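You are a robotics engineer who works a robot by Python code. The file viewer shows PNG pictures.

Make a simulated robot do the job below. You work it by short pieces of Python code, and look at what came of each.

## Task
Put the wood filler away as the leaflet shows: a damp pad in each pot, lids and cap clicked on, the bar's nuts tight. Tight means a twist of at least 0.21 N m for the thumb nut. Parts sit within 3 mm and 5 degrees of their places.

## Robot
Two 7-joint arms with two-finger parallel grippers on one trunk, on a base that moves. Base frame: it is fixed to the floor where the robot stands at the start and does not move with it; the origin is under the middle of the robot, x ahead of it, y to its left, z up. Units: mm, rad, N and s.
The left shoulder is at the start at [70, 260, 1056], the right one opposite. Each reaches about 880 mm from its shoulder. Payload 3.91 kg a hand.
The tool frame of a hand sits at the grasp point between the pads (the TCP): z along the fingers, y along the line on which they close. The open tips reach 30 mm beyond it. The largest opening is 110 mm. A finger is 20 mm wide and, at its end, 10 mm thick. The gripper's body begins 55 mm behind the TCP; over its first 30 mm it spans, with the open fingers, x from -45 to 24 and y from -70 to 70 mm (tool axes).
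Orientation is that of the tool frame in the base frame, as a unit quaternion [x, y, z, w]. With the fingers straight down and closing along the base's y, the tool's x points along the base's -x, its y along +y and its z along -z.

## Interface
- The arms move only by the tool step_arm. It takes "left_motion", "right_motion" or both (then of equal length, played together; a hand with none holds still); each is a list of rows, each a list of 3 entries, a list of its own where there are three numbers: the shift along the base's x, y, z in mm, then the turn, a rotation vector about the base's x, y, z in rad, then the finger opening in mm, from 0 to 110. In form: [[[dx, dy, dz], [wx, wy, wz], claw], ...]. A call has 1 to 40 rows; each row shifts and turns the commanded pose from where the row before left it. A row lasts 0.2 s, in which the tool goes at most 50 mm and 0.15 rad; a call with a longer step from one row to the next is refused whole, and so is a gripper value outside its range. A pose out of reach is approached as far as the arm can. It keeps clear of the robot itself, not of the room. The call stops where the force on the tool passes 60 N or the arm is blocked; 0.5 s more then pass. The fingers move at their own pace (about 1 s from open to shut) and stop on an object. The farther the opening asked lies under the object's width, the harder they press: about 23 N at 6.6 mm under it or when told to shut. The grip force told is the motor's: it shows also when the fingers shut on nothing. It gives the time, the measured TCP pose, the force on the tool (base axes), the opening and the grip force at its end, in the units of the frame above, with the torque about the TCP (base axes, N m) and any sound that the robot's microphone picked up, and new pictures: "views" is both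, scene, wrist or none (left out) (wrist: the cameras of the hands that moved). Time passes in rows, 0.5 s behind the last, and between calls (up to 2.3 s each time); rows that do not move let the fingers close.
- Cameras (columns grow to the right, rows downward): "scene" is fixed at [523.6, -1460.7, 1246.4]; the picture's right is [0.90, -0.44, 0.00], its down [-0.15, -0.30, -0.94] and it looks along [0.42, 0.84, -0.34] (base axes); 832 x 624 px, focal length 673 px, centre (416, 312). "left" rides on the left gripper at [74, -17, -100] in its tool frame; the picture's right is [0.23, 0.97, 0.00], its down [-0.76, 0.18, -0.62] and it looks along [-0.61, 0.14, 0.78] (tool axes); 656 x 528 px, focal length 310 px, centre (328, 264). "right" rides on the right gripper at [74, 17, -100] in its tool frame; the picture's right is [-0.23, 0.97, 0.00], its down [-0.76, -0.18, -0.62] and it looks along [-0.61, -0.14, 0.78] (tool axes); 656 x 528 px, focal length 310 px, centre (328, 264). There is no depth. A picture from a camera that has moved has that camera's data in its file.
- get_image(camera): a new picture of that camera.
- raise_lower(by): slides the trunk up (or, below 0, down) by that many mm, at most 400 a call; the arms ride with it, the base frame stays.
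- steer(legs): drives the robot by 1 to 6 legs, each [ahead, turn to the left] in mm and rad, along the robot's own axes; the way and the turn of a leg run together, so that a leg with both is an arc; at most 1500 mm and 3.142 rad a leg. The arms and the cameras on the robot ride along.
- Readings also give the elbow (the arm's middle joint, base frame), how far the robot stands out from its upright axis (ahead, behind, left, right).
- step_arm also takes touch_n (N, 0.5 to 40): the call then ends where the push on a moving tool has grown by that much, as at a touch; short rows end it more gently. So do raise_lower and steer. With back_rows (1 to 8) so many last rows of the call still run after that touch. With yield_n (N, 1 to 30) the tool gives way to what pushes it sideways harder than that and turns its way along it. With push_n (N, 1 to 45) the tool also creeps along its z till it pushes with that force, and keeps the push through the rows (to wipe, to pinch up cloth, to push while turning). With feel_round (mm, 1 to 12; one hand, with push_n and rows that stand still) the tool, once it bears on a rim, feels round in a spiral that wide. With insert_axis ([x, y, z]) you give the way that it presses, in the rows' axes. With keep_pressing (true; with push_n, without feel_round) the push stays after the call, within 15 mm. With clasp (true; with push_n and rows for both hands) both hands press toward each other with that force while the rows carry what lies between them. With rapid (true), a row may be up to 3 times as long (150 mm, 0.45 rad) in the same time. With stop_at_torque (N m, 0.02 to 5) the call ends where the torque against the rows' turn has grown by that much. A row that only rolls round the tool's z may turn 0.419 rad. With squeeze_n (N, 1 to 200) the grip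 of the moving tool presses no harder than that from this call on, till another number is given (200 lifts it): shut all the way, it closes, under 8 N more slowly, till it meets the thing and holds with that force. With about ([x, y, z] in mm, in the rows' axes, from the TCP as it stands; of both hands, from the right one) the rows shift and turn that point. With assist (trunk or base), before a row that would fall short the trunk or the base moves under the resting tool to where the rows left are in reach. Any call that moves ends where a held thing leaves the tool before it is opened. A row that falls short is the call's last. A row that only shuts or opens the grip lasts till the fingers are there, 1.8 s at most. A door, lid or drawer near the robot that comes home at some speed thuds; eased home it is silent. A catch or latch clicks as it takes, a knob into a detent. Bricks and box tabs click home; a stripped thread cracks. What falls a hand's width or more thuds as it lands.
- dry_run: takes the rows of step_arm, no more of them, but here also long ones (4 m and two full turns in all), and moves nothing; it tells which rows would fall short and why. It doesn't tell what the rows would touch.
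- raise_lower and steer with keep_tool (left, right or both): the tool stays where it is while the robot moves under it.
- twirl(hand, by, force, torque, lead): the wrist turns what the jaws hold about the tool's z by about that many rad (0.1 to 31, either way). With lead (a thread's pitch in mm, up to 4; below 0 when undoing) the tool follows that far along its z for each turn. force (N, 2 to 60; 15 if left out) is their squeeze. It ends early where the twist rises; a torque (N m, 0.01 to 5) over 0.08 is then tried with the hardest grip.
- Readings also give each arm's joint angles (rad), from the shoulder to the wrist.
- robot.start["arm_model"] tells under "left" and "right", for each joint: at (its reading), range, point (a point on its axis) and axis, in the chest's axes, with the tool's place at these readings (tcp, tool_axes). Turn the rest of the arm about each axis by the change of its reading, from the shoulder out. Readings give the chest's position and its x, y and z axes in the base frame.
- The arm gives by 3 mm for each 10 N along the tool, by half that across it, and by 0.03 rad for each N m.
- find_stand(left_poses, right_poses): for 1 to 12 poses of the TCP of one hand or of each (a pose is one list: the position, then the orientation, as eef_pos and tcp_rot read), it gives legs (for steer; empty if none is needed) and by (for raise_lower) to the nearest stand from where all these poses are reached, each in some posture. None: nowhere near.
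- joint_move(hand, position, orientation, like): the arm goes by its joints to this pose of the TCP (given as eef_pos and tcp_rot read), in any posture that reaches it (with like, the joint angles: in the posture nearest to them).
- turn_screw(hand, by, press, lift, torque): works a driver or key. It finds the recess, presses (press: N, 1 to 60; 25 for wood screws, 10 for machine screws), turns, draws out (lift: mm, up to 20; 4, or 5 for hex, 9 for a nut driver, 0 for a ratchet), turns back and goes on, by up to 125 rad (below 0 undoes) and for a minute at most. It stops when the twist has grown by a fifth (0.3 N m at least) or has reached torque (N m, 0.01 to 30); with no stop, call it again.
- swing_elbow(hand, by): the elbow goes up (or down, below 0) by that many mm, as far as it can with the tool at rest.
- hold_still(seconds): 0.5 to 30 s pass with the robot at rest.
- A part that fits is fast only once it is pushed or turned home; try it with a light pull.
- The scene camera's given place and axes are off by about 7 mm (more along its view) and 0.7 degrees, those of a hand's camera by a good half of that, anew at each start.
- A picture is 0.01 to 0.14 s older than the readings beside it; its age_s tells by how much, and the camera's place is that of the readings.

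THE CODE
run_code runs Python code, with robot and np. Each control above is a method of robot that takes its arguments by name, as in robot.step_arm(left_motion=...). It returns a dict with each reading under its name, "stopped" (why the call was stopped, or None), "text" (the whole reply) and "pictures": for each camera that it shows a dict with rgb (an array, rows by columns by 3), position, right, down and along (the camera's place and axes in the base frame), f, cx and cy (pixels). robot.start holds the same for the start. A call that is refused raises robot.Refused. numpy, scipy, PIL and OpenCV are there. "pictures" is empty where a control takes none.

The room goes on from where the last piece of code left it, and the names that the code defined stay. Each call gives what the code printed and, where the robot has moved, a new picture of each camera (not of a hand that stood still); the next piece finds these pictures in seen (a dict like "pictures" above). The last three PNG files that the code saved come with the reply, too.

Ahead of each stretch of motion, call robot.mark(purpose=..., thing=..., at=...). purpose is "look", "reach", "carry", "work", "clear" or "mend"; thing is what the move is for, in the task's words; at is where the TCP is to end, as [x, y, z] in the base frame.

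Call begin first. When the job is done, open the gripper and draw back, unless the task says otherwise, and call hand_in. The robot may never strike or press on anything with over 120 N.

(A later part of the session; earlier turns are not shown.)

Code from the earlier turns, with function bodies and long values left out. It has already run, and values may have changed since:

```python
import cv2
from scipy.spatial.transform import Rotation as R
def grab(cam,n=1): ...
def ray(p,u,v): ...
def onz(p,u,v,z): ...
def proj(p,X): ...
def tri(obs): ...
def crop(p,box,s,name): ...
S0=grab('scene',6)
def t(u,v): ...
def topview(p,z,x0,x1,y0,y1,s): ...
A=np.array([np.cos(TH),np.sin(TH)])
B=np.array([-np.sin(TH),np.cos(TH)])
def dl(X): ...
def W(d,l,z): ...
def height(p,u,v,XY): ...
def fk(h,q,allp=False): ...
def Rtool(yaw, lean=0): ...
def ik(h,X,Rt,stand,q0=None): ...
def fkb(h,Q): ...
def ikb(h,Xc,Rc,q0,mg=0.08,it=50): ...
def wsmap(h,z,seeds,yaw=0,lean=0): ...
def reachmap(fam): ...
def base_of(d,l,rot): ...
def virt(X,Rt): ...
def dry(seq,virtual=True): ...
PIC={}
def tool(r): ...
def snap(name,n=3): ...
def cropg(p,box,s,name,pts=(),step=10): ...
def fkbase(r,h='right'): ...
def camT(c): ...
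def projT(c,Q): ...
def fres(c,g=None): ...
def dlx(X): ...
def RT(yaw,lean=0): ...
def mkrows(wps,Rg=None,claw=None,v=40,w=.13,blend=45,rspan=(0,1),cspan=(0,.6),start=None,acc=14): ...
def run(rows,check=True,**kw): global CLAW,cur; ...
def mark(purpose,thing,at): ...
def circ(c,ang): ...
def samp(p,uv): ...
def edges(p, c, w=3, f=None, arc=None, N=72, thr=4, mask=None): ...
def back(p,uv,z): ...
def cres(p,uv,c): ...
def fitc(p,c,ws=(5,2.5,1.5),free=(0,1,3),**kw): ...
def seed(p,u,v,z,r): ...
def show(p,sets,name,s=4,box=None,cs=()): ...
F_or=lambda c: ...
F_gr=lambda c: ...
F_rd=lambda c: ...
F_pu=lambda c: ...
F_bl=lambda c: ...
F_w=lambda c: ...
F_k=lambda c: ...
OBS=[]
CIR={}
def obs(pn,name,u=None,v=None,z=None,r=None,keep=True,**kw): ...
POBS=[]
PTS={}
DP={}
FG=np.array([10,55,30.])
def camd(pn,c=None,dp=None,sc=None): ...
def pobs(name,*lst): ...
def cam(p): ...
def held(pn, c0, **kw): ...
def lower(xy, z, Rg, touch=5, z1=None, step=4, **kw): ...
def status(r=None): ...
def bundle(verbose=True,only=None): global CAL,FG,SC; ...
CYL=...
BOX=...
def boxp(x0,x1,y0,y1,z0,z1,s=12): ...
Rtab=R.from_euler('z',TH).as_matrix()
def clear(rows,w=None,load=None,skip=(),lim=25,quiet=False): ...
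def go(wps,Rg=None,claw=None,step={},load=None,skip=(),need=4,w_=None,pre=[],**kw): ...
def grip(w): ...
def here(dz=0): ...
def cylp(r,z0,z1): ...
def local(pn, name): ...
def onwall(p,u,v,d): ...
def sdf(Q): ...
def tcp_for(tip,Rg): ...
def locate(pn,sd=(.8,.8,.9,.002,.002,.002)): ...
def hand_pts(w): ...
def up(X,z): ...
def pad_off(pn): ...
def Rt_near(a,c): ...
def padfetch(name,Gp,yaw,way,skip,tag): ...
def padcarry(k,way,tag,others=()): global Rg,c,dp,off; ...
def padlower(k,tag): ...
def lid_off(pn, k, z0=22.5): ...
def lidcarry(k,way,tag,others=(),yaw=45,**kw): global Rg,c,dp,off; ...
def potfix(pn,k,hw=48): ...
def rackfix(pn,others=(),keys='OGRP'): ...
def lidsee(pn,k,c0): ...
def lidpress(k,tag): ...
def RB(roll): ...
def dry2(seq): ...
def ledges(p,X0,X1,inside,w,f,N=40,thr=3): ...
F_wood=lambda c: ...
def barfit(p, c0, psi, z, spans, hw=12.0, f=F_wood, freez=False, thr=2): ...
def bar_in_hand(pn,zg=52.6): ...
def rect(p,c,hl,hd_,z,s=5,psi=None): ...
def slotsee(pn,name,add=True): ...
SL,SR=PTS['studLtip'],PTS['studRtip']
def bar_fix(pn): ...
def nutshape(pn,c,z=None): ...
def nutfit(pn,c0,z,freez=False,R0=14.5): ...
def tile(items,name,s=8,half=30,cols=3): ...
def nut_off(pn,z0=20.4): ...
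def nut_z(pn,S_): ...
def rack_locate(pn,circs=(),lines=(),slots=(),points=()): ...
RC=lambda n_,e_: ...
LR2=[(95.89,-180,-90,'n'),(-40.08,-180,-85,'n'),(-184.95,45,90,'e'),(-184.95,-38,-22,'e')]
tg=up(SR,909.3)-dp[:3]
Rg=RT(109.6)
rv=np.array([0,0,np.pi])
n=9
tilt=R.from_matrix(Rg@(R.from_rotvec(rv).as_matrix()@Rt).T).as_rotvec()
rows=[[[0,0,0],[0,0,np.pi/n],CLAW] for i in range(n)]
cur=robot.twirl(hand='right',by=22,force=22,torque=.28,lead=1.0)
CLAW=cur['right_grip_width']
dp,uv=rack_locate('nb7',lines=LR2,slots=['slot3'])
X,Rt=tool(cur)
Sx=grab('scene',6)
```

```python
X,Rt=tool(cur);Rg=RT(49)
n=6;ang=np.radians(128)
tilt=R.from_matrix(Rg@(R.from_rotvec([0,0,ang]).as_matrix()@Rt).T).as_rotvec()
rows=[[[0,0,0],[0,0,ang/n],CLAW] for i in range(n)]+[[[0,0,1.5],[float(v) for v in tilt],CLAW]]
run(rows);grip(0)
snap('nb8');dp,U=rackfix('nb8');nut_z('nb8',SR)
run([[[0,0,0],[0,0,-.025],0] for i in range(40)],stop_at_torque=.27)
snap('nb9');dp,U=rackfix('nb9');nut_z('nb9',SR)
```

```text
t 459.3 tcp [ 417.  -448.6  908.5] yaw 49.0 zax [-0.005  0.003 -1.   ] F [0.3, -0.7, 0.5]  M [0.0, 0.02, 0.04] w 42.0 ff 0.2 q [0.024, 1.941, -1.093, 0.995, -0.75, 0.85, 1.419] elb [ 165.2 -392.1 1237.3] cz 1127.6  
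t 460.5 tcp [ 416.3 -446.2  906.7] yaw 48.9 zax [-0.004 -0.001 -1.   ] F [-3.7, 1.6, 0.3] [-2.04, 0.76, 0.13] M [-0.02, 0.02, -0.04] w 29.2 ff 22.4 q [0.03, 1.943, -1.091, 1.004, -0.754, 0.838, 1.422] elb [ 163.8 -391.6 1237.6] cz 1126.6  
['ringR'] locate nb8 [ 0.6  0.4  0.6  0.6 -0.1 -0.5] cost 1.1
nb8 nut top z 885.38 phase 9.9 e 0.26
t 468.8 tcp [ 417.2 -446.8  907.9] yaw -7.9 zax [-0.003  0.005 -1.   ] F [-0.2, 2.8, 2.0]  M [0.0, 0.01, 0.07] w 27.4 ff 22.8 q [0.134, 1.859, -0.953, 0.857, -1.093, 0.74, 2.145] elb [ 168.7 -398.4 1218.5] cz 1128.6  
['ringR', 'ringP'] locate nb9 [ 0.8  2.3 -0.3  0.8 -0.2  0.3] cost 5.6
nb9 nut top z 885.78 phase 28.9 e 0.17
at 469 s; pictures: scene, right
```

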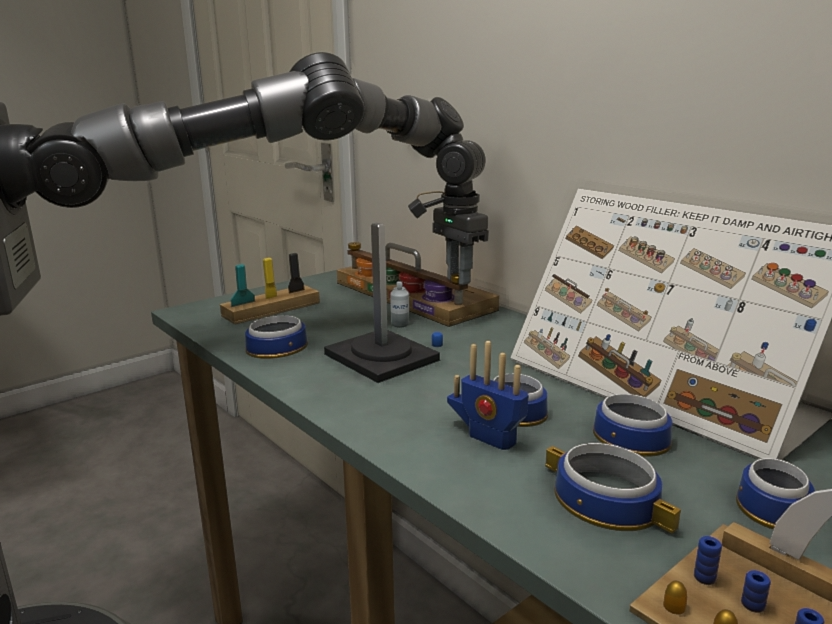

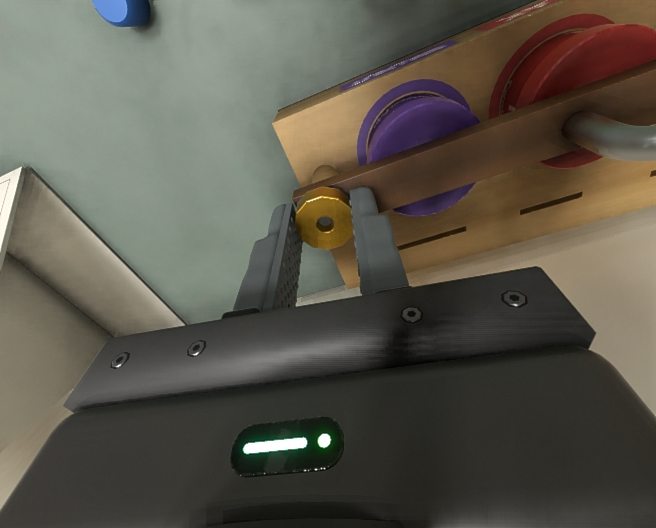

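```python
run([[[0,0,0],[0,0,-.025],0] for i in range(40)],stop_at_torque=.24)
snap('nba');dp,U=rackfix('nba')
if not U: dp,uv=rack_locate('nba',lines=LR2,slots=['slot3'])
nut_z('nba',SR)
```

```text
t 473.2 tcp [ 417.2 -447.   907.9] yaw -24.5 zax [-0.006  0.008 -1.   ] F [-1.0, 1.9, -0.3]  M [0.02, -0.01, -0.02] w 27.4 ff 22.6 q [0.133, 1.827, -0.883, 0.787, -1.19, 0.705, 2.34] elb [ 174.1 -400.5 1204.8] cz 1128.6 STOP stopped in row 12 (right hand): the torque grew by the amount asked; the commanded pose is now the measured one 
['ringP'] locate nba [ 0.7  2.4 -0.   1.2 -0.1 -0.2] cost 5.5
nba nut top z 885.84 phase 13.5 e 0.41
at 473 s; pictures: scene, right
```

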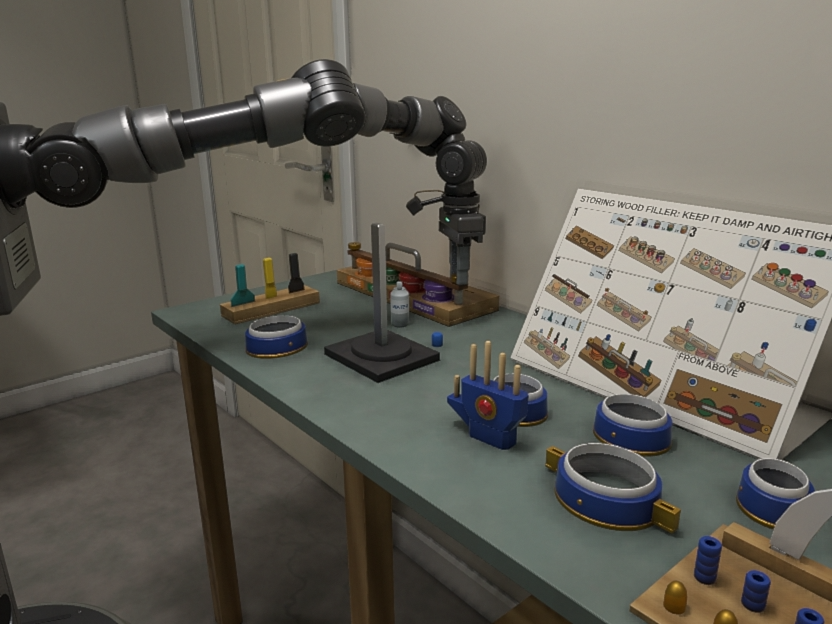

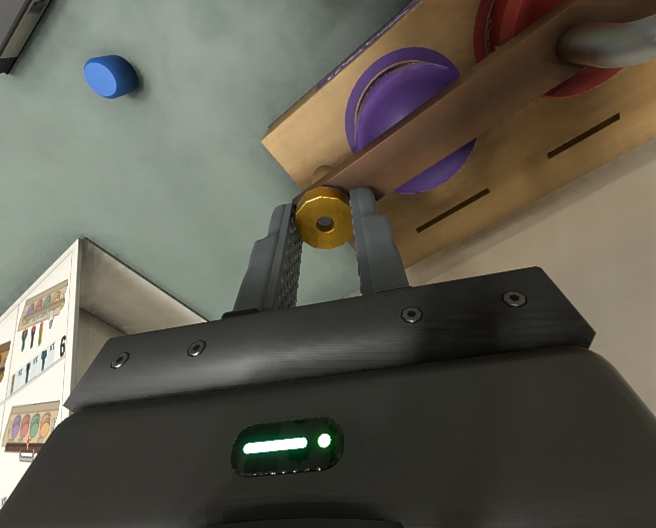

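```python
run([[[0,0,0],[0,0,-.008],0] for i in range(25)],stop_at_torque=.27)
snap('nbb');dp,U=rackfix('nbb');nut_z('nbb',SR)
tile([('lg0',(120,85)),('nb7',(115,90)),('h0',(600,258))],'a.png',s=3,half=90,cols=3)
tile([('h0',(466,110)),('r1',(75,143)),('nba',(110,76))],'b.png',s=7,half=35,cols=3)
```

```text
t 474.4 tcp [ 417.2 -447.   907.9] yaw -24.8 zax [-0.006  0.006 -1.   ] F [-1.6, 1.0, 0.8]  M [0.04, 0.08, -0.04] w 27.4 ff 23.4 q [0.134, 1.827, -0.881, 0.785, -1.192, 0.705, 2.342] elb [ 170.8 -399.3 1202.9] cz 1128.6 STOP stopped in row 4 (right hand): the torque grew by the amount asked; the commanded pose is now the measured one 
['ringP'] locate nbb [ 0.8  2.6  0.   1.3 -0.  -0.2] cost 6.3
nbb nut top z 885.85 phase 13.1 e 0.29
at 474 s; pictures: scene, a.png, b.png
```

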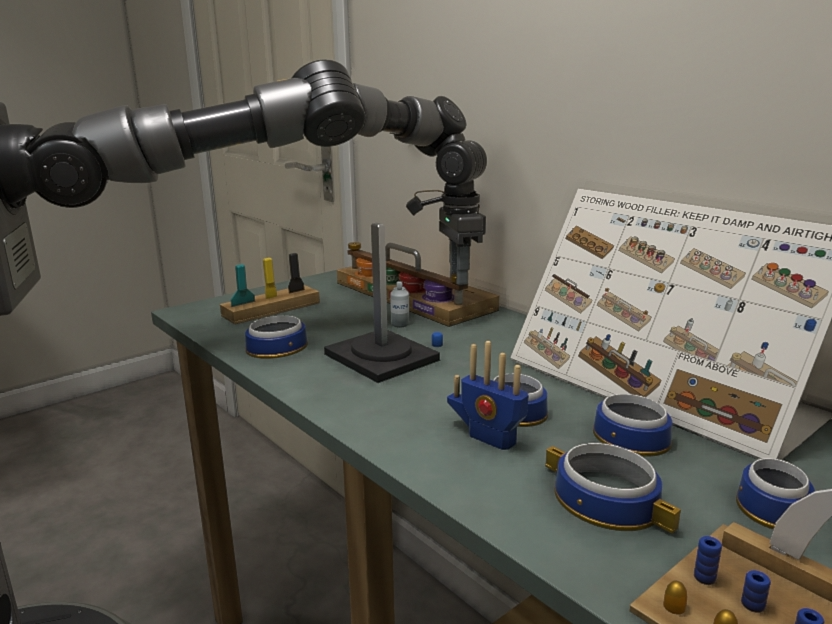

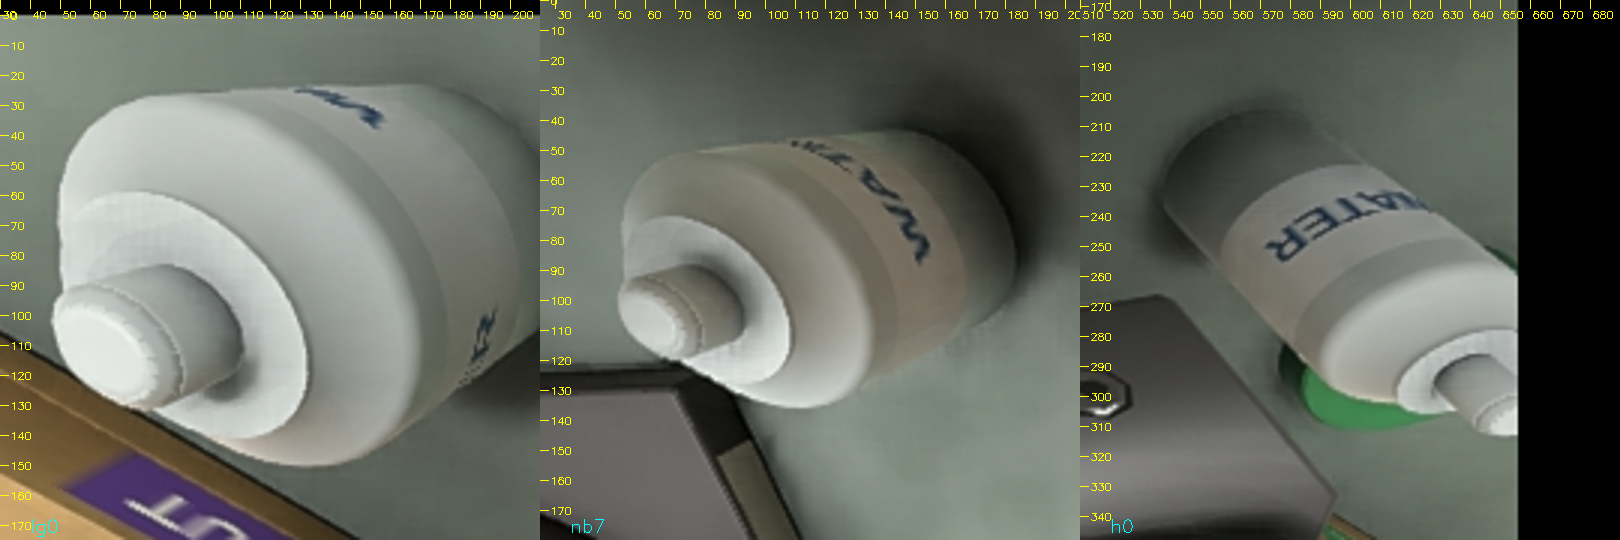

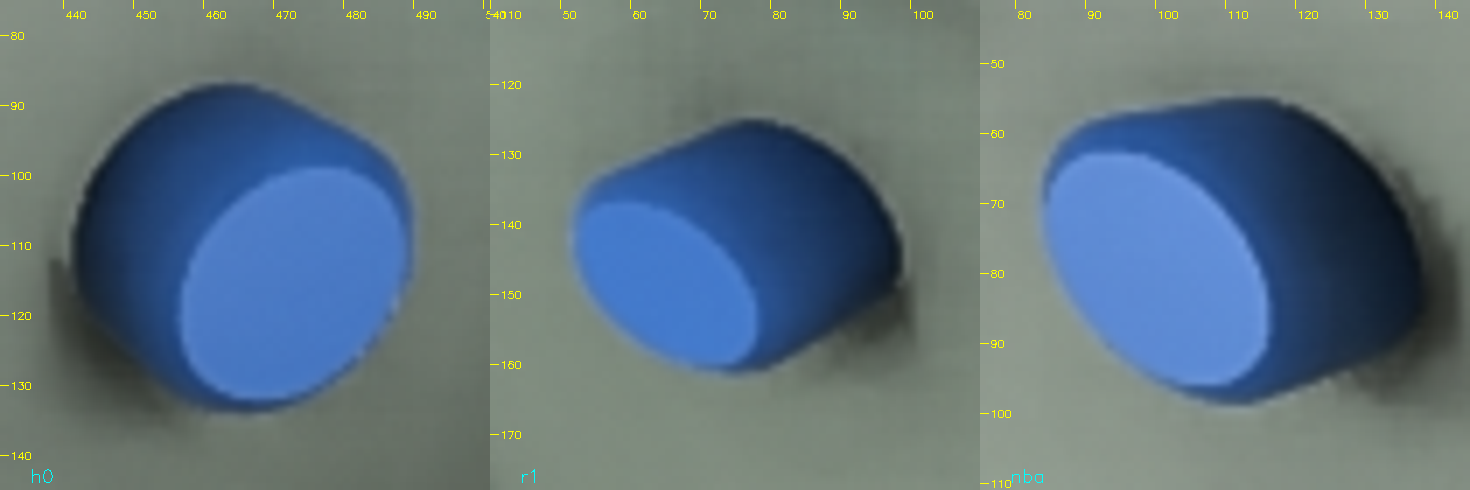

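```python
Sx=grab('scene',8)
def shift(a_,b_,box):
    A_=cv2.cvtColor(a_['avg'].astype(np.float32),cv2.COLOR_RGB2GRAY)[box[1]:box[3],box[0]:box[2]];B_=cv2.cvtColor(b_['avg'].astype(np.float32),cv2.COLOR_RGB2GRAY)[box[1]:box[3],box[0]:box[2]]
    M_=np.eye(2,3,dtype=np.float32);cc,M_=cv2.findTransformECC(A_,B_,M_,cv2.MOTION_TRANSLATION,(3,100,1e-6),None,1);return np.round(M_[:,2],2),round(cc,3)
for nm,bx in {'rack right':(486,290,506,316),'rack label':(411,298,445,322),'rack left':(333,268,352,292),'bottle':(388,296,411,328),'toy':(445,340,530,450),'post':(325,335,440,380),'leaflet':(560,250,700,350)}.items(): print(nm,shift(S0,Sx,bx))
OBS[:]=[o for o in OBS if not o[0].startswith(('nb','na'))];POBS[:]=[o for o in POBS if not o[0].startswith(('nb','na','b3','b4'))]
obs('h0','cap',473,115.3,818,8.3,f=F_w);obs('r1','cap',65,148.5,818,8.3,f=F_w);obs('nba','cap',100.4,79.3,818,8.3,f=F_w);obs('nb3','cap',*proj(camd('nb3'),CIR['cap'][:3]),818,8.3,f=F_w,ws=(6,3,1.5));obs('nb7','cap',*proj(camd('nb7'),CIR['cap'][:3]),818,8.3,f=F_w,ws=(6,3,1.5))
pobs('nozzle',('lg0',64.5,111),('nb7',62,106.5),('S',399.3,282.2))
obs('lg0','lidG',f=F_gr,arc=('far',60))
U=[obs('lg0','collar',89,99.5,866,10,f=F_w,arc=('near',70)),obs('nb7','collar',80.5,100,866,10,f=F_w,arc=('near',70)),obs('h0','collar',640,292,866,10,f=F_w,arc=('near',70))]
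POBS.append(('S','cap',np.array([437.3,334])))
bundle(only=['cap','nozzle','collar','hB','nb7','nba','nb3'])
a=camd('na3',dp=np.array([*(Rtab@[.94,-1.47,-.71]),0,0,0]))
for z in (805,810,815): c_,uv,e=fitc(a,np.r_[CIR['hB'][:2],z,17.7],f=F_w,arc=('far',50),free=(2,),ws=(4,2));print('socket floor',c_[2],e,len(uv))
```

```text
rack right (array([ 7.05, -3.32], dtype=float32), 0.569)
rack label (array([-0.01,  0.32], dtype=float32), 0.842)
rack left (array([0.28, 0.39], dtype=float32), 0.682)
bottle (array([0.25, 0.14], dtype=float32), 0.945)
toy (array([0.02, 0.  ], dtype=float32), 0.931)
post (array([ 0.03, -0.01], dtype=float32), 0.991)
leaflet (array([ 0., -0.], dtype=float32), 1.0)
h0 cap [ 301.1 -510.9  818. ] r 7.97 n 70 e 0.13
r1 cap [ 301.3 -511.7  818. ] r 7.88 n 45 e 0.13
nba cap [ 302.  -510.6  818. ] r 7.94 n 55 e 0.14
nb3 cap [ 301.6 -510.9  818. ] r 8.00 n 68 e 0.25
nb7 cap [ 302.6 -511.3  818. ] r 7.87 n 47 e 0.18
lg0 lidG [ 326.  -302.7  807.4] r 28.96 n 25 e 0.20
lg0 collar [ 320.1 -392.1  866. ] r 10.84 n 29 e 0.09
nb7 collar [ 316.2 -391.3  866. ] r 10.69 n 29 e 0.09
h0 collar [ 317.4 -386.   866. ] r 10.56 n 28 e 0.10
cost 209.2 CAL [ 1.7085  1.8831 -7.3733 -0.0002 -0.0028  0.0036] SC [-4.906  1.981  1.671  0.005  0.009 -0.004]
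  cap [ 300.8 -511.5  819.4] r 7.92 sd [0.2 0.3 0.6 0. ]
  collar [ 317.  -391.5  870.3] r 10.44 sd [0.2 0.2 0.6 0.1]
  hB [ 490.9 -162.8  830.2] r 17.82 sd [0.3 0.3 0.6 0.1]
  nozzle [ 316.7 -391.6  882. ] sd [0.3 0.3 0.6]
{'nb3': [-0.1, -0.1, 0.1, -0.2, 0.1, 0.0], 'nb7': [0.5, 0.7, -0.1, -0.1, -0.3, -0.8], 'nba': [-0.4, 0.6, -0.3, 0.6, 0.1, -0.8]}
socket floor 811.407350045854 0.35843183151388264 15
socket floor 811.4101239491611 0.35800415570082145 15
socket floor 811.4128061998748 0.3574321234736141 15
at 474 s; pictures: none, as the robot has not moved
```

```python
SL,SR=PTS['studLtip'],PTS['studRtip'];SM=(SL+SR)/2;ZR=CIR['ringG'][2];print(dl(SL),dl(SR),ZR,FG)
CYL['studR']=(418,-445,15,887);CYL['bottle']=(317,-391.5,17,882)
Bo=CIR['collar'];Rg=RT(0,15);tcp=tcp_for(up(Bo,839),Rg)
print(dry2([(here(50),tool(cur)[1]),(up(tcp,945),Rg),(tcp,Rg),(up(tcp,1000),Rg),(tcp_for(up(CIR['hB'],960),Rg),Rg),(tcp_for(up(CIR['hB'],850),Rg),Rg)]))
mark('clear','thumb nut',here(45));grip(46)
mark('reach','water bottle',tcp)
go([here(45),up(tcp,955),up(tcp,920)],Rg,claw=54,cspan=(.3,1),rspan=(.2,.9),skip=['studR'],v=32,blend=25)
snap('w0');c_,uv=obs('w0','collar',f=F_w,arc=('near',70),keep=False,free=(0,1))
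cropg(PIC['w0'],(250,90,400,270),5,'a.png',uv)
```

```text
[ 421.7 -108.8  882.5] [ 417.9 -444.9  882.6] 830.3886370530099 [ 9.81242435 55.38606364 30.14490434]
every row is in reach
t 474.9 tcp [ 416.4 -447.6  907.8] yaw -24.8 zax [-0.007  0.005 -1.   ] F [0.6, 0.4, -0.6] [-0.19, 0.4, 0.13] M [0.02, -0.02, -0.03] w 46.2 ff 0.0 q [0.141, 1.827, -0.888, 0.785, -1.194, 0.702, 2.342] elb [ 170.8 -399.3 1202.9] cz 1128.6  
clear {('fing', 'bottle'): 13, ('fing', 'potP'): 25, ('fing', 'bar'): 11} q end [ 0.97  2.18 -1.31  1.85 -1.07  0.04  2.48] elb [  60.8 -527.9 1244.1]
t 477.0 tcp [ 310.4 -390.7  919.9] yaw 0.4 zax [ 0.262  0.003 -0.965] F [-0.5, 0.2, 0.4]  M [0.03, 0.0, 0.03] w 54.2 ff 0.1 q [0.885, 2.196, -1.316, 1.864, -0.979, 0.061, 2.494] elb [  61.5 -522.  1260.5] cz 1129.3  
w0 collar [ 318.5 -392.1  870.3] r 10.44 n 10 e 0.09
at 477 s; pictures: scene, right, a.png
```

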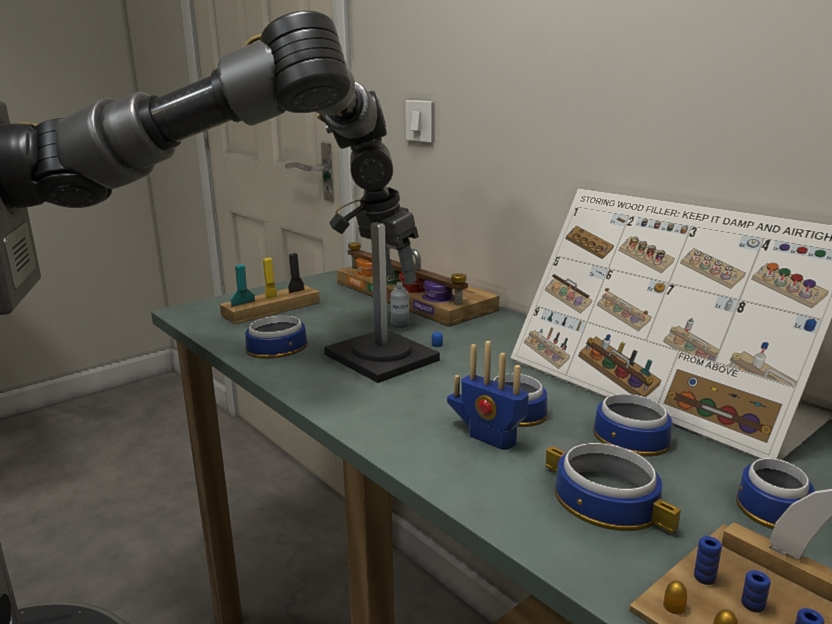

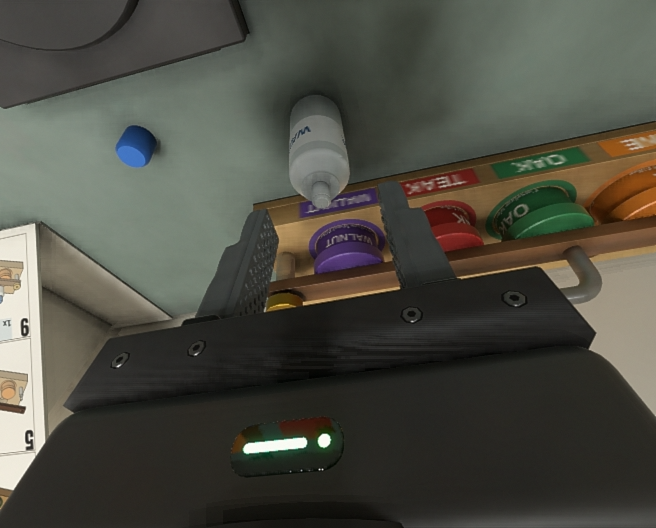

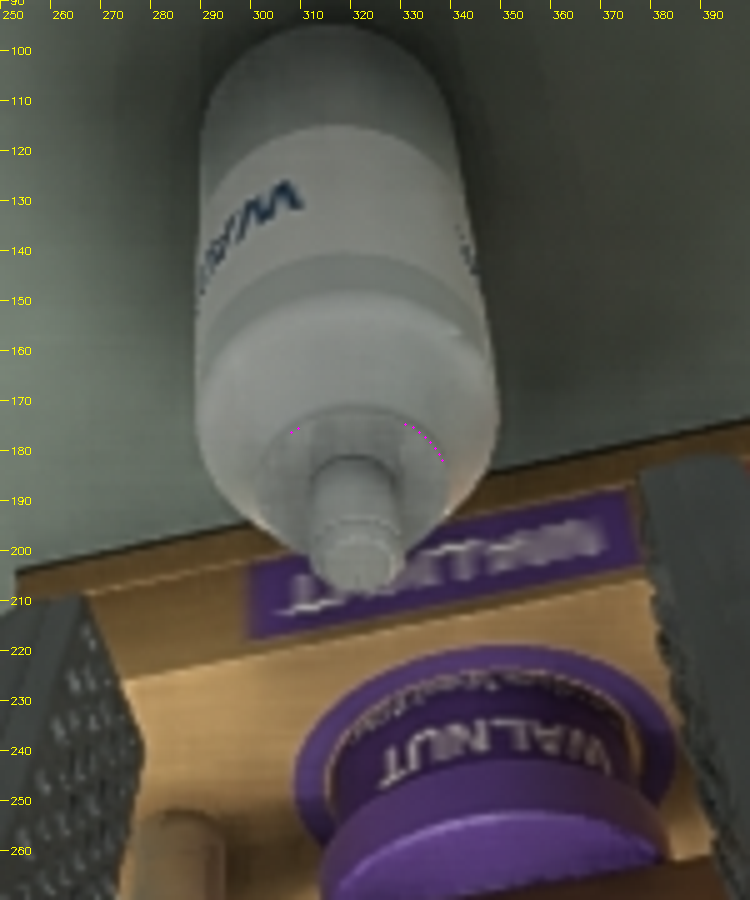

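```python
Rg=RT(0,15);tcp=tcp_for(W(317.6,-392,839),Rg)
go([tcp+[0,0,25],tcp],Rg,v=22,need=-1,skip=['bottle']);snap('w1');grip(0);snap('w2')
tile([('w1',(324,200)),('w2',(324,200))],'a.png',s=4,half=100,cols=2)
```

```text
clear {} q end [ 0.93  2.13 -1.48  1.85 -0.88 -0.02  2.49] elb [  76.5 -517.9 1235.9]
t 478.1 tcp [ 309.3 -390.5  867.8] yaw -0.1 zax [ 0.26   0.    -0.966] F [-0.4, 0.4, -0.4]  M [0.02, 0.03, 0.0] w 54.2 ff 0.1 q [0.932, 2.131, -1.477, 1.847, -0.878, -0.017, 2.494] elb [  75.4 -519.9 1236.4] cz 1129.3  
t 479.2 tcp [ 309.5 -390.5  867.7] yaw -0.1 zax [ 0.26   0.    -0.966] F [-0.2, -0.9, 0.9] [0.03, 0.25, 0.52] M [0.01, 0.0, 0.01] w 32.3 ff 23.4 q [0.93, 2.129, -1.477, 1.843, -0.878, -0.016, 2.492] elb [  78.8 -519.3 1232.9] cz 1131.3
at 479 s; pictures: scene, right, a.png
```

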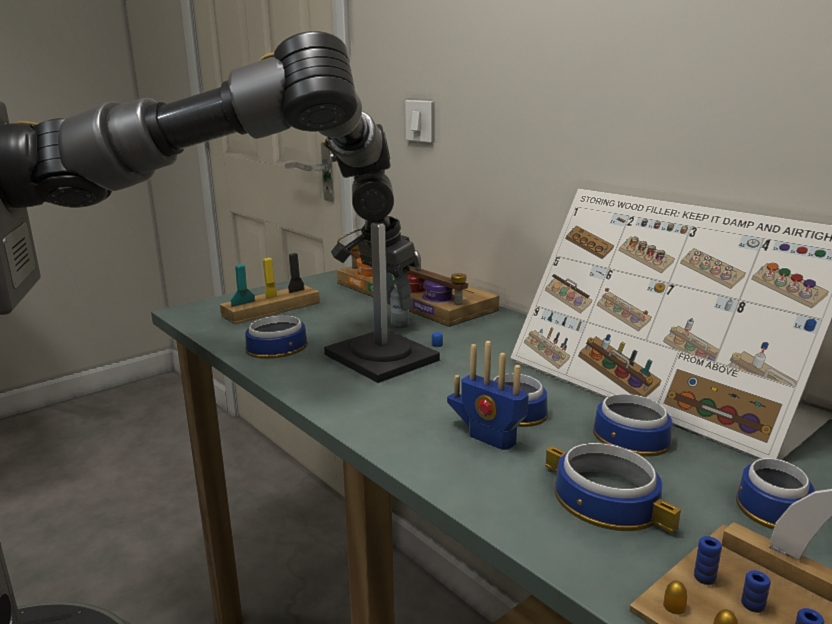

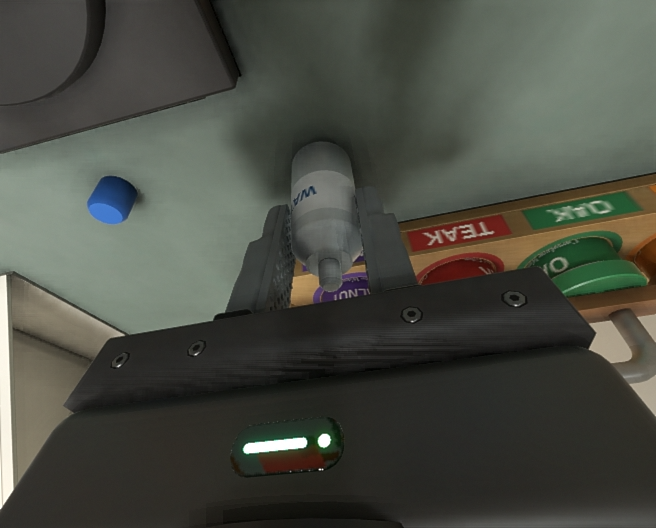

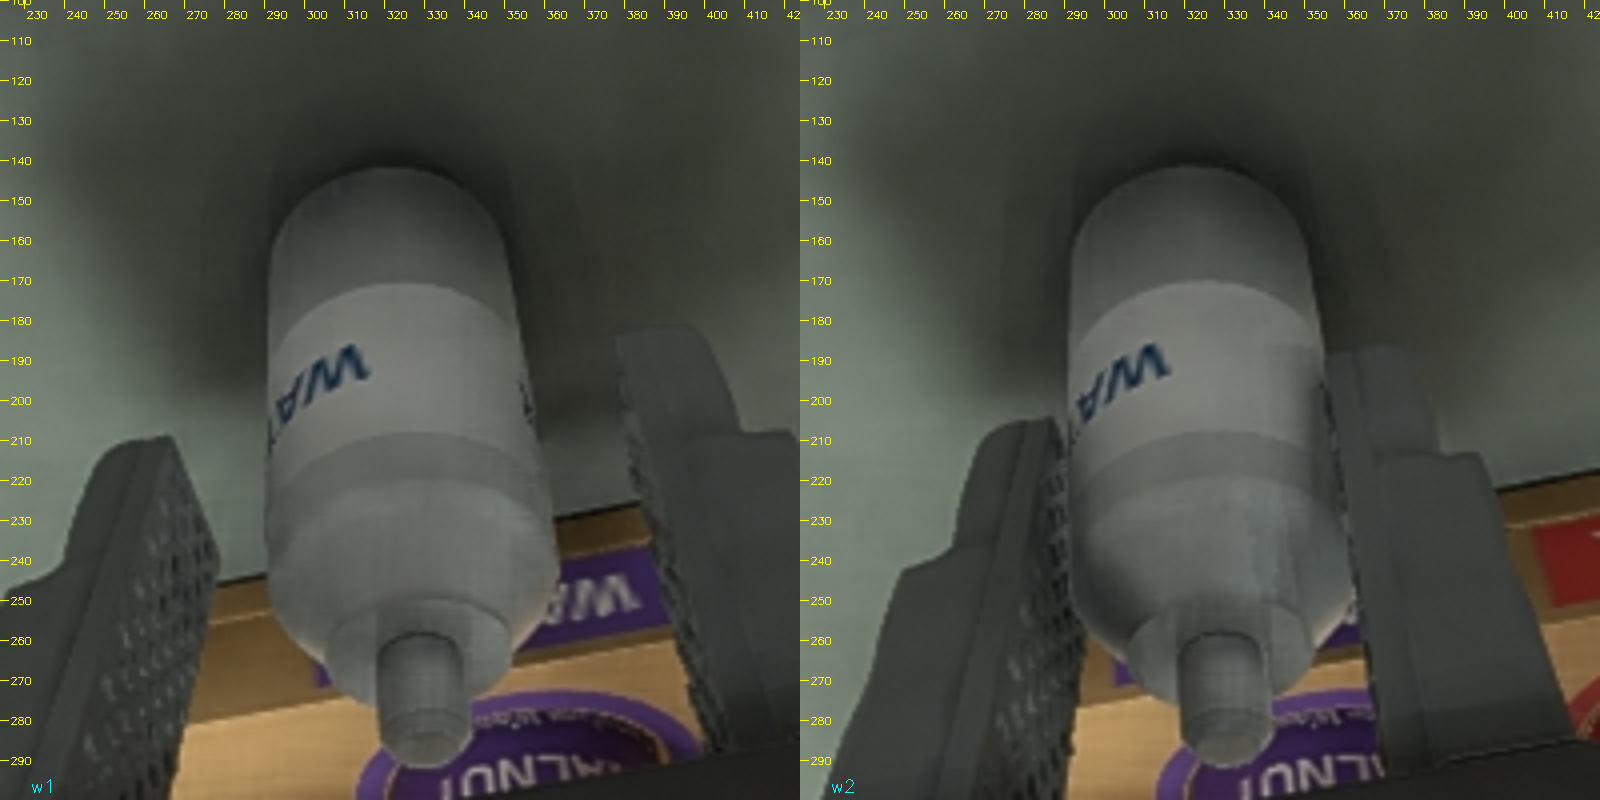

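```python
for pn in ('w0','w1','w2'):
    obs(pn,'cap',f=F_w,free=(0,1),thr=2)
    obs(pn,'collar',f=F_w,arc=('near',60),free=(0,1),thr=1.2,ws=(3,2,1.5))
a=camd('w1');c_,uv,e=fitc(a,np.r_[CIR['collar'][:2],823,16.9],f=F_w,arc=('near',60),free=(2,),ws=(6,3,1.5),thr=2);print('label low',c_[2],e,len(uv));ZL=c_[2]
for pn in ('w0','w1','w2'): locate(pn)
a=camd('w2');cb_,uv,e=fitc(a,np.r_[CIR['collar'][:2],798.5,16.5],f=F_w,arc=('near',60),free=(2,),ws=(4,2,1.5),thr=2);print('foot',cb_[2],e,len(uv))
X,Rt=tool(cur);X=X+DP['w2'][:3];Rt_=R.from_rotvec(DP['w2'][3:]).as_matrix()@Rt
foot=Rt_.T@(up(CIR['collar'],797.5)-X);bax=Rt_.T@[0,0,1];print('foot in tool',foot,bax)
BOT=(np.array([[17*np.cos(t_),17*np.sin(t_),z] for t_ in np.linspace(0,6.28,12) for z in (0,20,40,60)])@Rt_)+foot;del CYL['bottle']
Rg=RT(0,15);tgt=up(CIR['hB'],0)-(Rg@foot)*[1,1,0];zf=-(Rg@foot)[2]
mark('carry','water bottle',tgt+[0,0,810+zf])
go([here(135),tgt+[0,0,935+zf]-np.r_[A,0]*40-np.r_[B,0]*20,tgt+[0,0,905+zf],tgt+[0,0,848+zf]],Rg,load=BOT,w_=34,v=36,blend=35)
snap('w3');cropg(PIC['w3'],(150,60,520,320),4,'a.png',step=20)
```

```text
w0 cap [ 302.8 -513.9  819.4] r 7.92 n 38 e 0.33
w0 collar [ 318.6 -392.   870.3] r 10.44 n 22 e 0.19
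w1 cap [ 301.  -510.7  819.4] r 7.92 n 40 e 0.14
w1 collar [ 317.1 -390.7  870.3] r 10.44 n 19 e 0.24
w2 cap [ 300.8 -510.6  819.4] r 7.92 n 41 e 0.19
w2 collar [ 316.8 -390.6  870.3] r 10.44 n 12 e 0.25
label low 825.8811590653461 0.48818457707894003 15
locate w0 [-0.3  0.2 -1.6  3.8  2.2 -2.9] cost 11.1
locate w1 [-0.2 -0.8  0.1  0.5  0.2 -0.3] cost 3.5
locate w2 [ 0.  -0.8  0.2  0.7  0.1 -0.3] cost 4.1
foot 800.7189465976483 0.19847514544423853 25
foot in tool [11.01128451 -0.27513554 69.91567231] [-0.25986296  0.00169492 -0.96564402]
clear {('body', 'wall'): 23, ('body', 'switch'): 23, ('load', 'potO'): 23, ('load', 'rack'): 20, ('load', 'handle'): 21, ('wrist', 'switch'): 22} q end [-0.79  2.03  0.14  1.02 -0.94  0.41  2.6 ] elb [ 199.4 -264.9 1229.8]
t 482.7 tcp [ 484.9 -163.9  918.1] yaw 0.2 zax [ 0.254 -0.    -0.967] F [-0.3, -0.6, -1.3]  M [0.0, -0.02, -0.01] w 32.3 ff 22.8 q [-0.778, 2.042, 0.099, 1.018, -0.918, 0.44, 2.608] elb [ 200.6 -260.6 1231. ] cz 1128.3
at 483 s; pictures: scene, right, a.png
```

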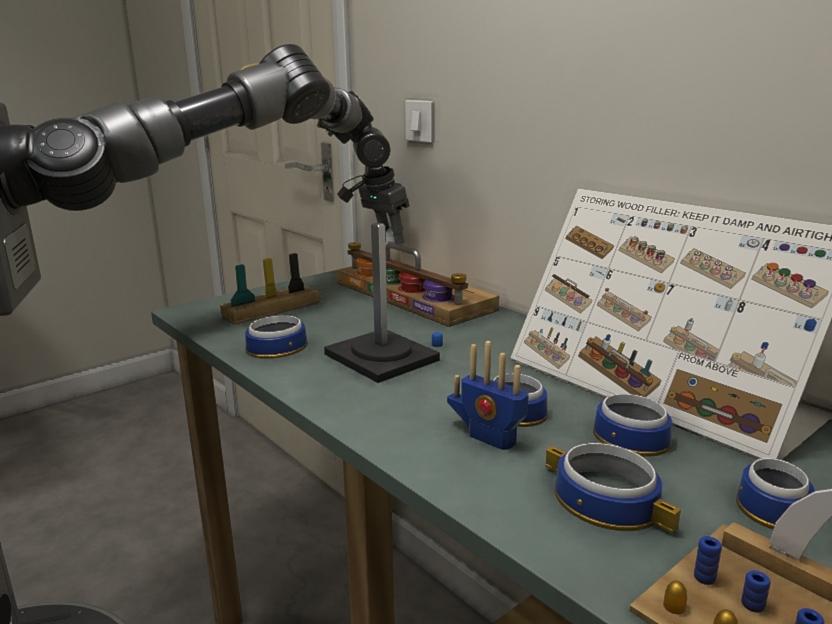

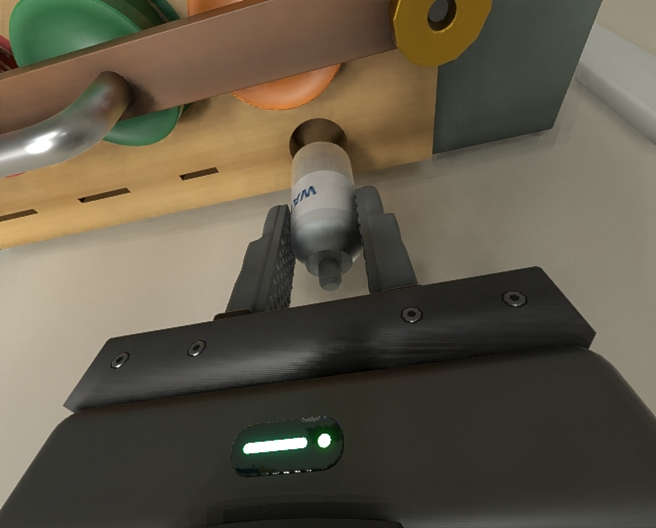

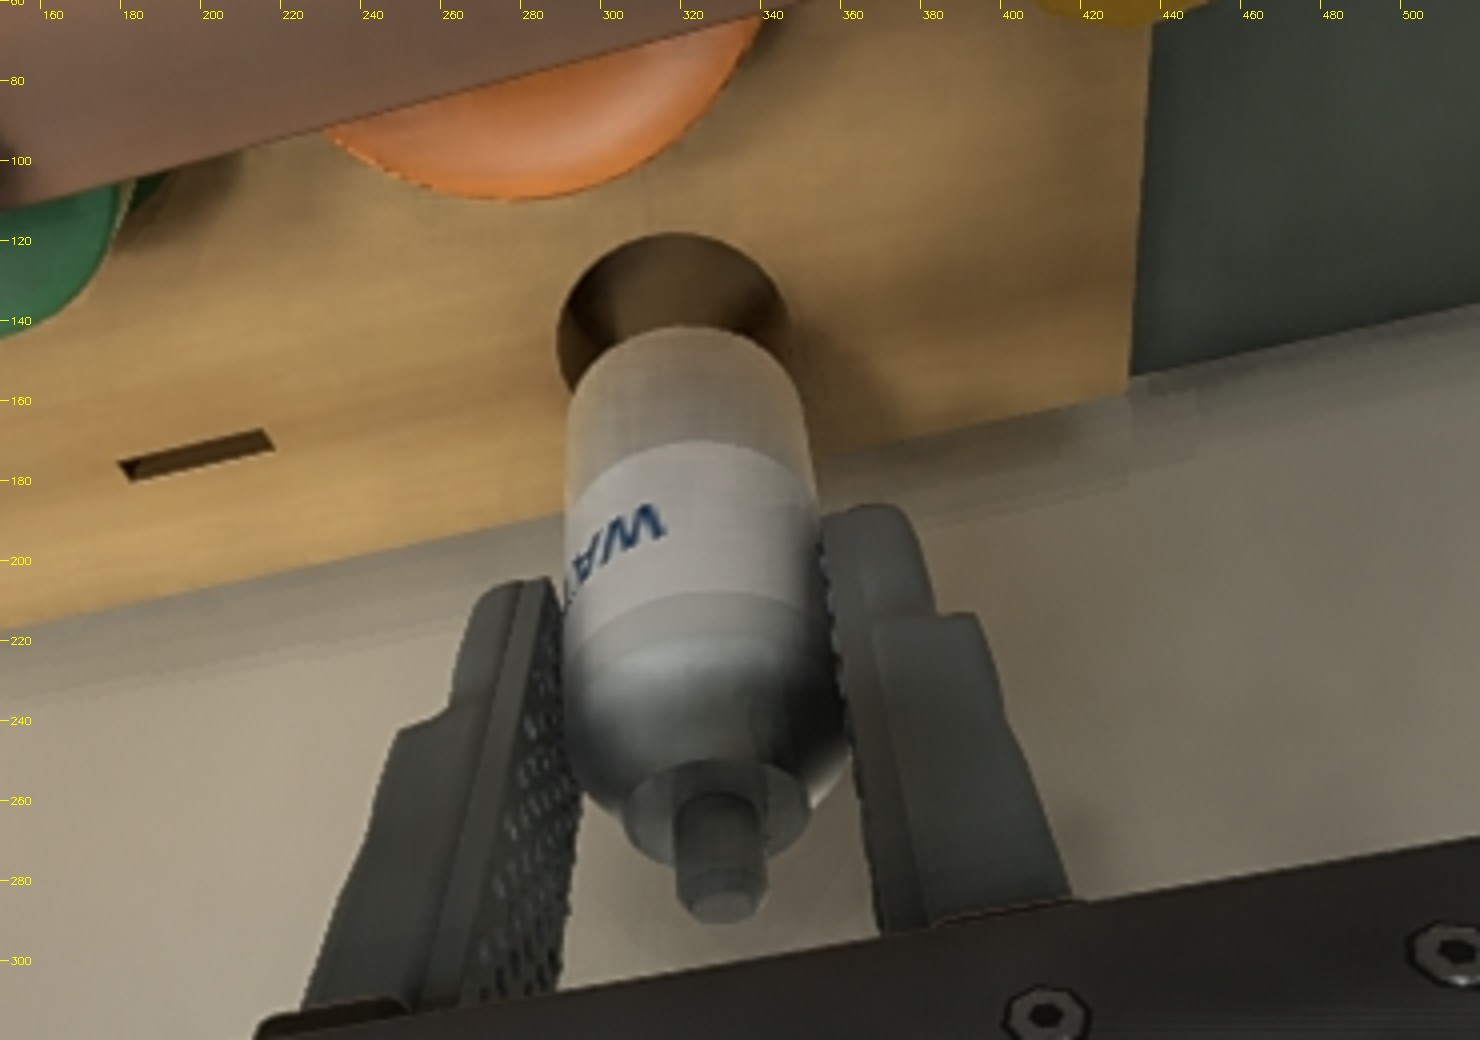

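```python
import inspect
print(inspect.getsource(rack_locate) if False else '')
try:
    dp,uv=rack_locate('w3',circs=[(CIR['hB'],dict(f=F_k,arc=('near',75)))],lines=[(95.89,20,90,'n'),(184.7,30,90,'e')],slots=['slot1','slot2'])
    print(dp)
    p=camd('w3')
    cropg(p,(0,0,656,528),2,'w3c.png',uv)
except Exception as e:
    import traceback; traceback.print_exc()
print(CIR['hB'],dl(CIR['hB'][:3]))
status()
```

```text
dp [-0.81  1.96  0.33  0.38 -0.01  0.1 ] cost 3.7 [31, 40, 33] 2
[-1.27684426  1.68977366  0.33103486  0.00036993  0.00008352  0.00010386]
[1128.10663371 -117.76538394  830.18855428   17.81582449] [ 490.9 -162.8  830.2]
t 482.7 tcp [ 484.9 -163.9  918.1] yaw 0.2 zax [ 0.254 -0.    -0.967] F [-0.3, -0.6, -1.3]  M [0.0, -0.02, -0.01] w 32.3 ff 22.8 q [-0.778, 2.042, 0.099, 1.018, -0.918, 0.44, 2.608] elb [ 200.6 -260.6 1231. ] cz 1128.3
at 483 s; pictures: w3c.png
```

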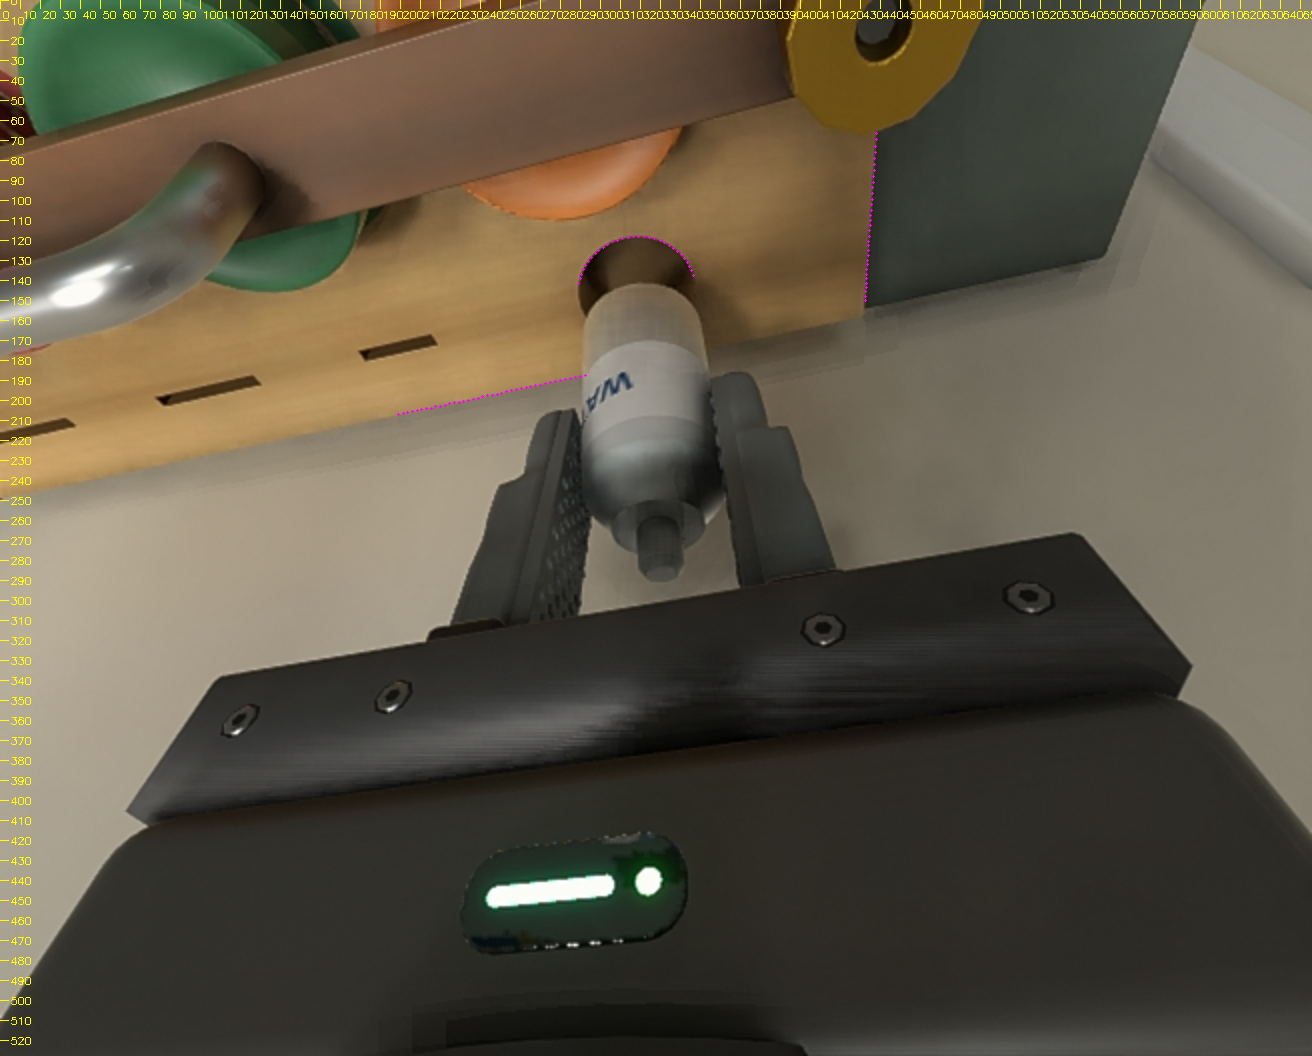

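```python
T=CIR['hB'][:3]-Rg@foot-dp[:3]
print(dl(T), dl(here(0)), Rg@foot, Rg@bax)
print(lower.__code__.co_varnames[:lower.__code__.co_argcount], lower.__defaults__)
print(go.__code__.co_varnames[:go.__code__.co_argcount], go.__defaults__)
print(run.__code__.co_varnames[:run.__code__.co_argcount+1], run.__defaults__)
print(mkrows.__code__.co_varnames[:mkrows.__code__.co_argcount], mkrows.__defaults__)
print(tool(cur))
print(CYL); print(BOX)
# overlay bottle model
p=camd('w3')
X0,R0=tool(cur)
F0=X0+R0@foot; ax=R0@bax
print('foot',dl(F0),'axis',ax)
pts=[]
u=np.cross(ax,[1,0,0]);u/=np.linalg.norm(u);v=np.cross(ax,u)
for h,r in [(0,16.9),(73,10.4),(84.5,5.3)]:
    s=1 if ax[2]>0 else -1
    for a in np.linspace(0,2*np.pi,40):
        pts.append(proj(p,F0+s*ax*h+r*(u*np.cos(a)+v*np.sin(a))))
cropg(p,(260,100,390,310),5,'w3d.png',np.array(pts))
```

```text
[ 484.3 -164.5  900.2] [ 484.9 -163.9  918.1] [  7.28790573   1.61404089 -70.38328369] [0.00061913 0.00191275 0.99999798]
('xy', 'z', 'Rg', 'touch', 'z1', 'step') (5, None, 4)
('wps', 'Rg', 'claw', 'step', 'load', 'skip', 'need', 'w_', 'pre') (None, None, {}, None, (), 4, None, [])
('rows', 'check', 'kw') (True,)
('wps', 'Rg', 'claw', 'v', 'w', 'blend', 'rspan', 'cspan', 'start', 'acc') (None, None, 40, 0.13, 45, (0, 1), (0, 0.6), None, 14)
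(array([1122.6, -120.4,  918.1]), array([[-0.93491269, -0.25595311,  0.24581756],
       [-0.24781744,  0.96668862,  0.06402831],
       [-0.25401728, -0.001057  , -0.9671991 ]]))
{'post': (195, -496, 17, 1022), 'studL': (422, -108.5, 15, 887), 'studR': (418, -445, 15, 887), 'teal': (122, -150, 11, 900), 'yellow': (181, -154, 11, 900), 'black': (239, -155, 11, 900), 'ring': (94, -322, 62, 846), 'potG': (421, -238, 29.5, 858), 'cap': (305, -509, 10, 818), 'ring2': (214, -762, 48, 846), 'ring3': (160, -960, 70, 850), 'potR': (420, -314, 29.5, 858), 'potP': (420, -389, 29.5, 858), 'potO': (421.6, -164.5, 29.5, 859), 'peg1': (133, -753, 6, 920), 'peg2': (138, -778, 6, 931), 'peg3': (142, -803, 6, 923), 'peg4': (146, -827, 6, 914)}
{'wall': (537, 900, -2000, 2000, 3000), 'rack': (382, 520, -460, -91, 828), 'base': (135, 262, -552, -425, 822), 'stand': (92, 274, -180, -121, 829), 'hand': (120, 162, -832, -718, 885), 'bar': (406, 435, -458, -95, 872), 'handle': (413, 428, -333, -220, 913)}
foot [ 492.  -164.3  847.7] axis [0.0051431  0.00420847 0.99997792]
at 483 s; pictures: w3d.png
```

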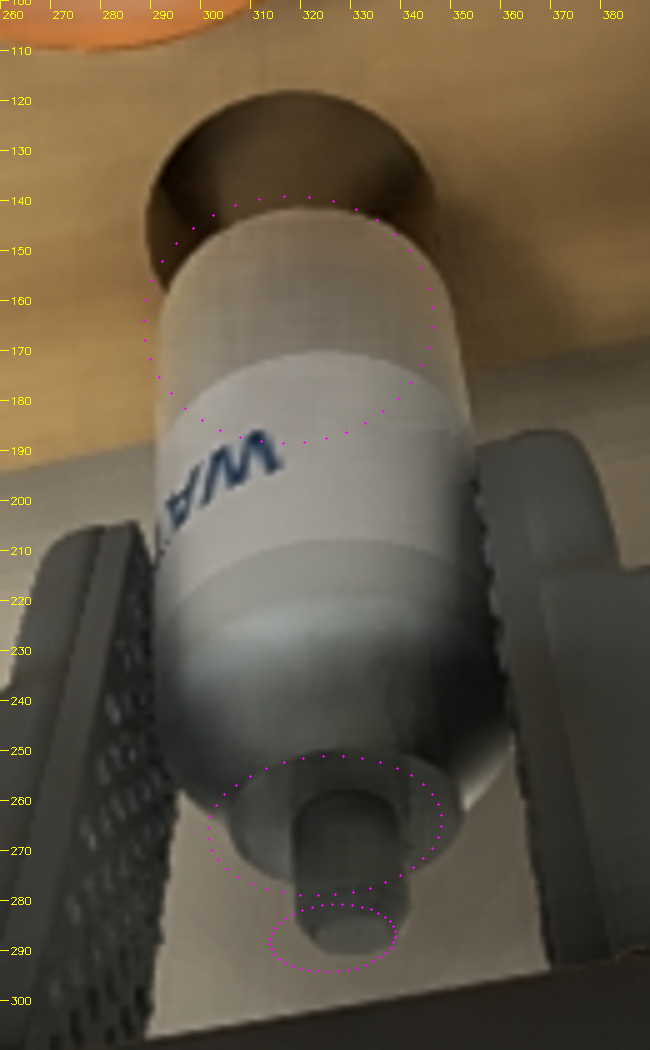

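```python
print(DP.get('w3'))
F0=X0+R0@foot+dp[:3]
pts=[]
for h,r in [(0,16.9),(73,10.4),(84.5,5.3)]:
    for a in np.linspace(0,2*np.pi,40):
        pts.append(proj(p,F0+ax*h+r*(u*np.cos(a)+v*np.sin(a))))
for a in np.linspace(0,2*np.pi,60):
    pts.append(proj(p,CIR['hB'][:3]+CIR['hB'][3]*np.array([np.cos(a),np.sin(a),0])))
cropg(p,(260,100,390,310),5,'w3d.png',np.array(pts))
print(dl(F0))
```

```text
[-1.27684426  1.68977366  0.33103486  0.00036993  0.00008352  0.00010386]
[ 491.2 -162.3  848. ]
at 483 s; pictures: w3d.png
```

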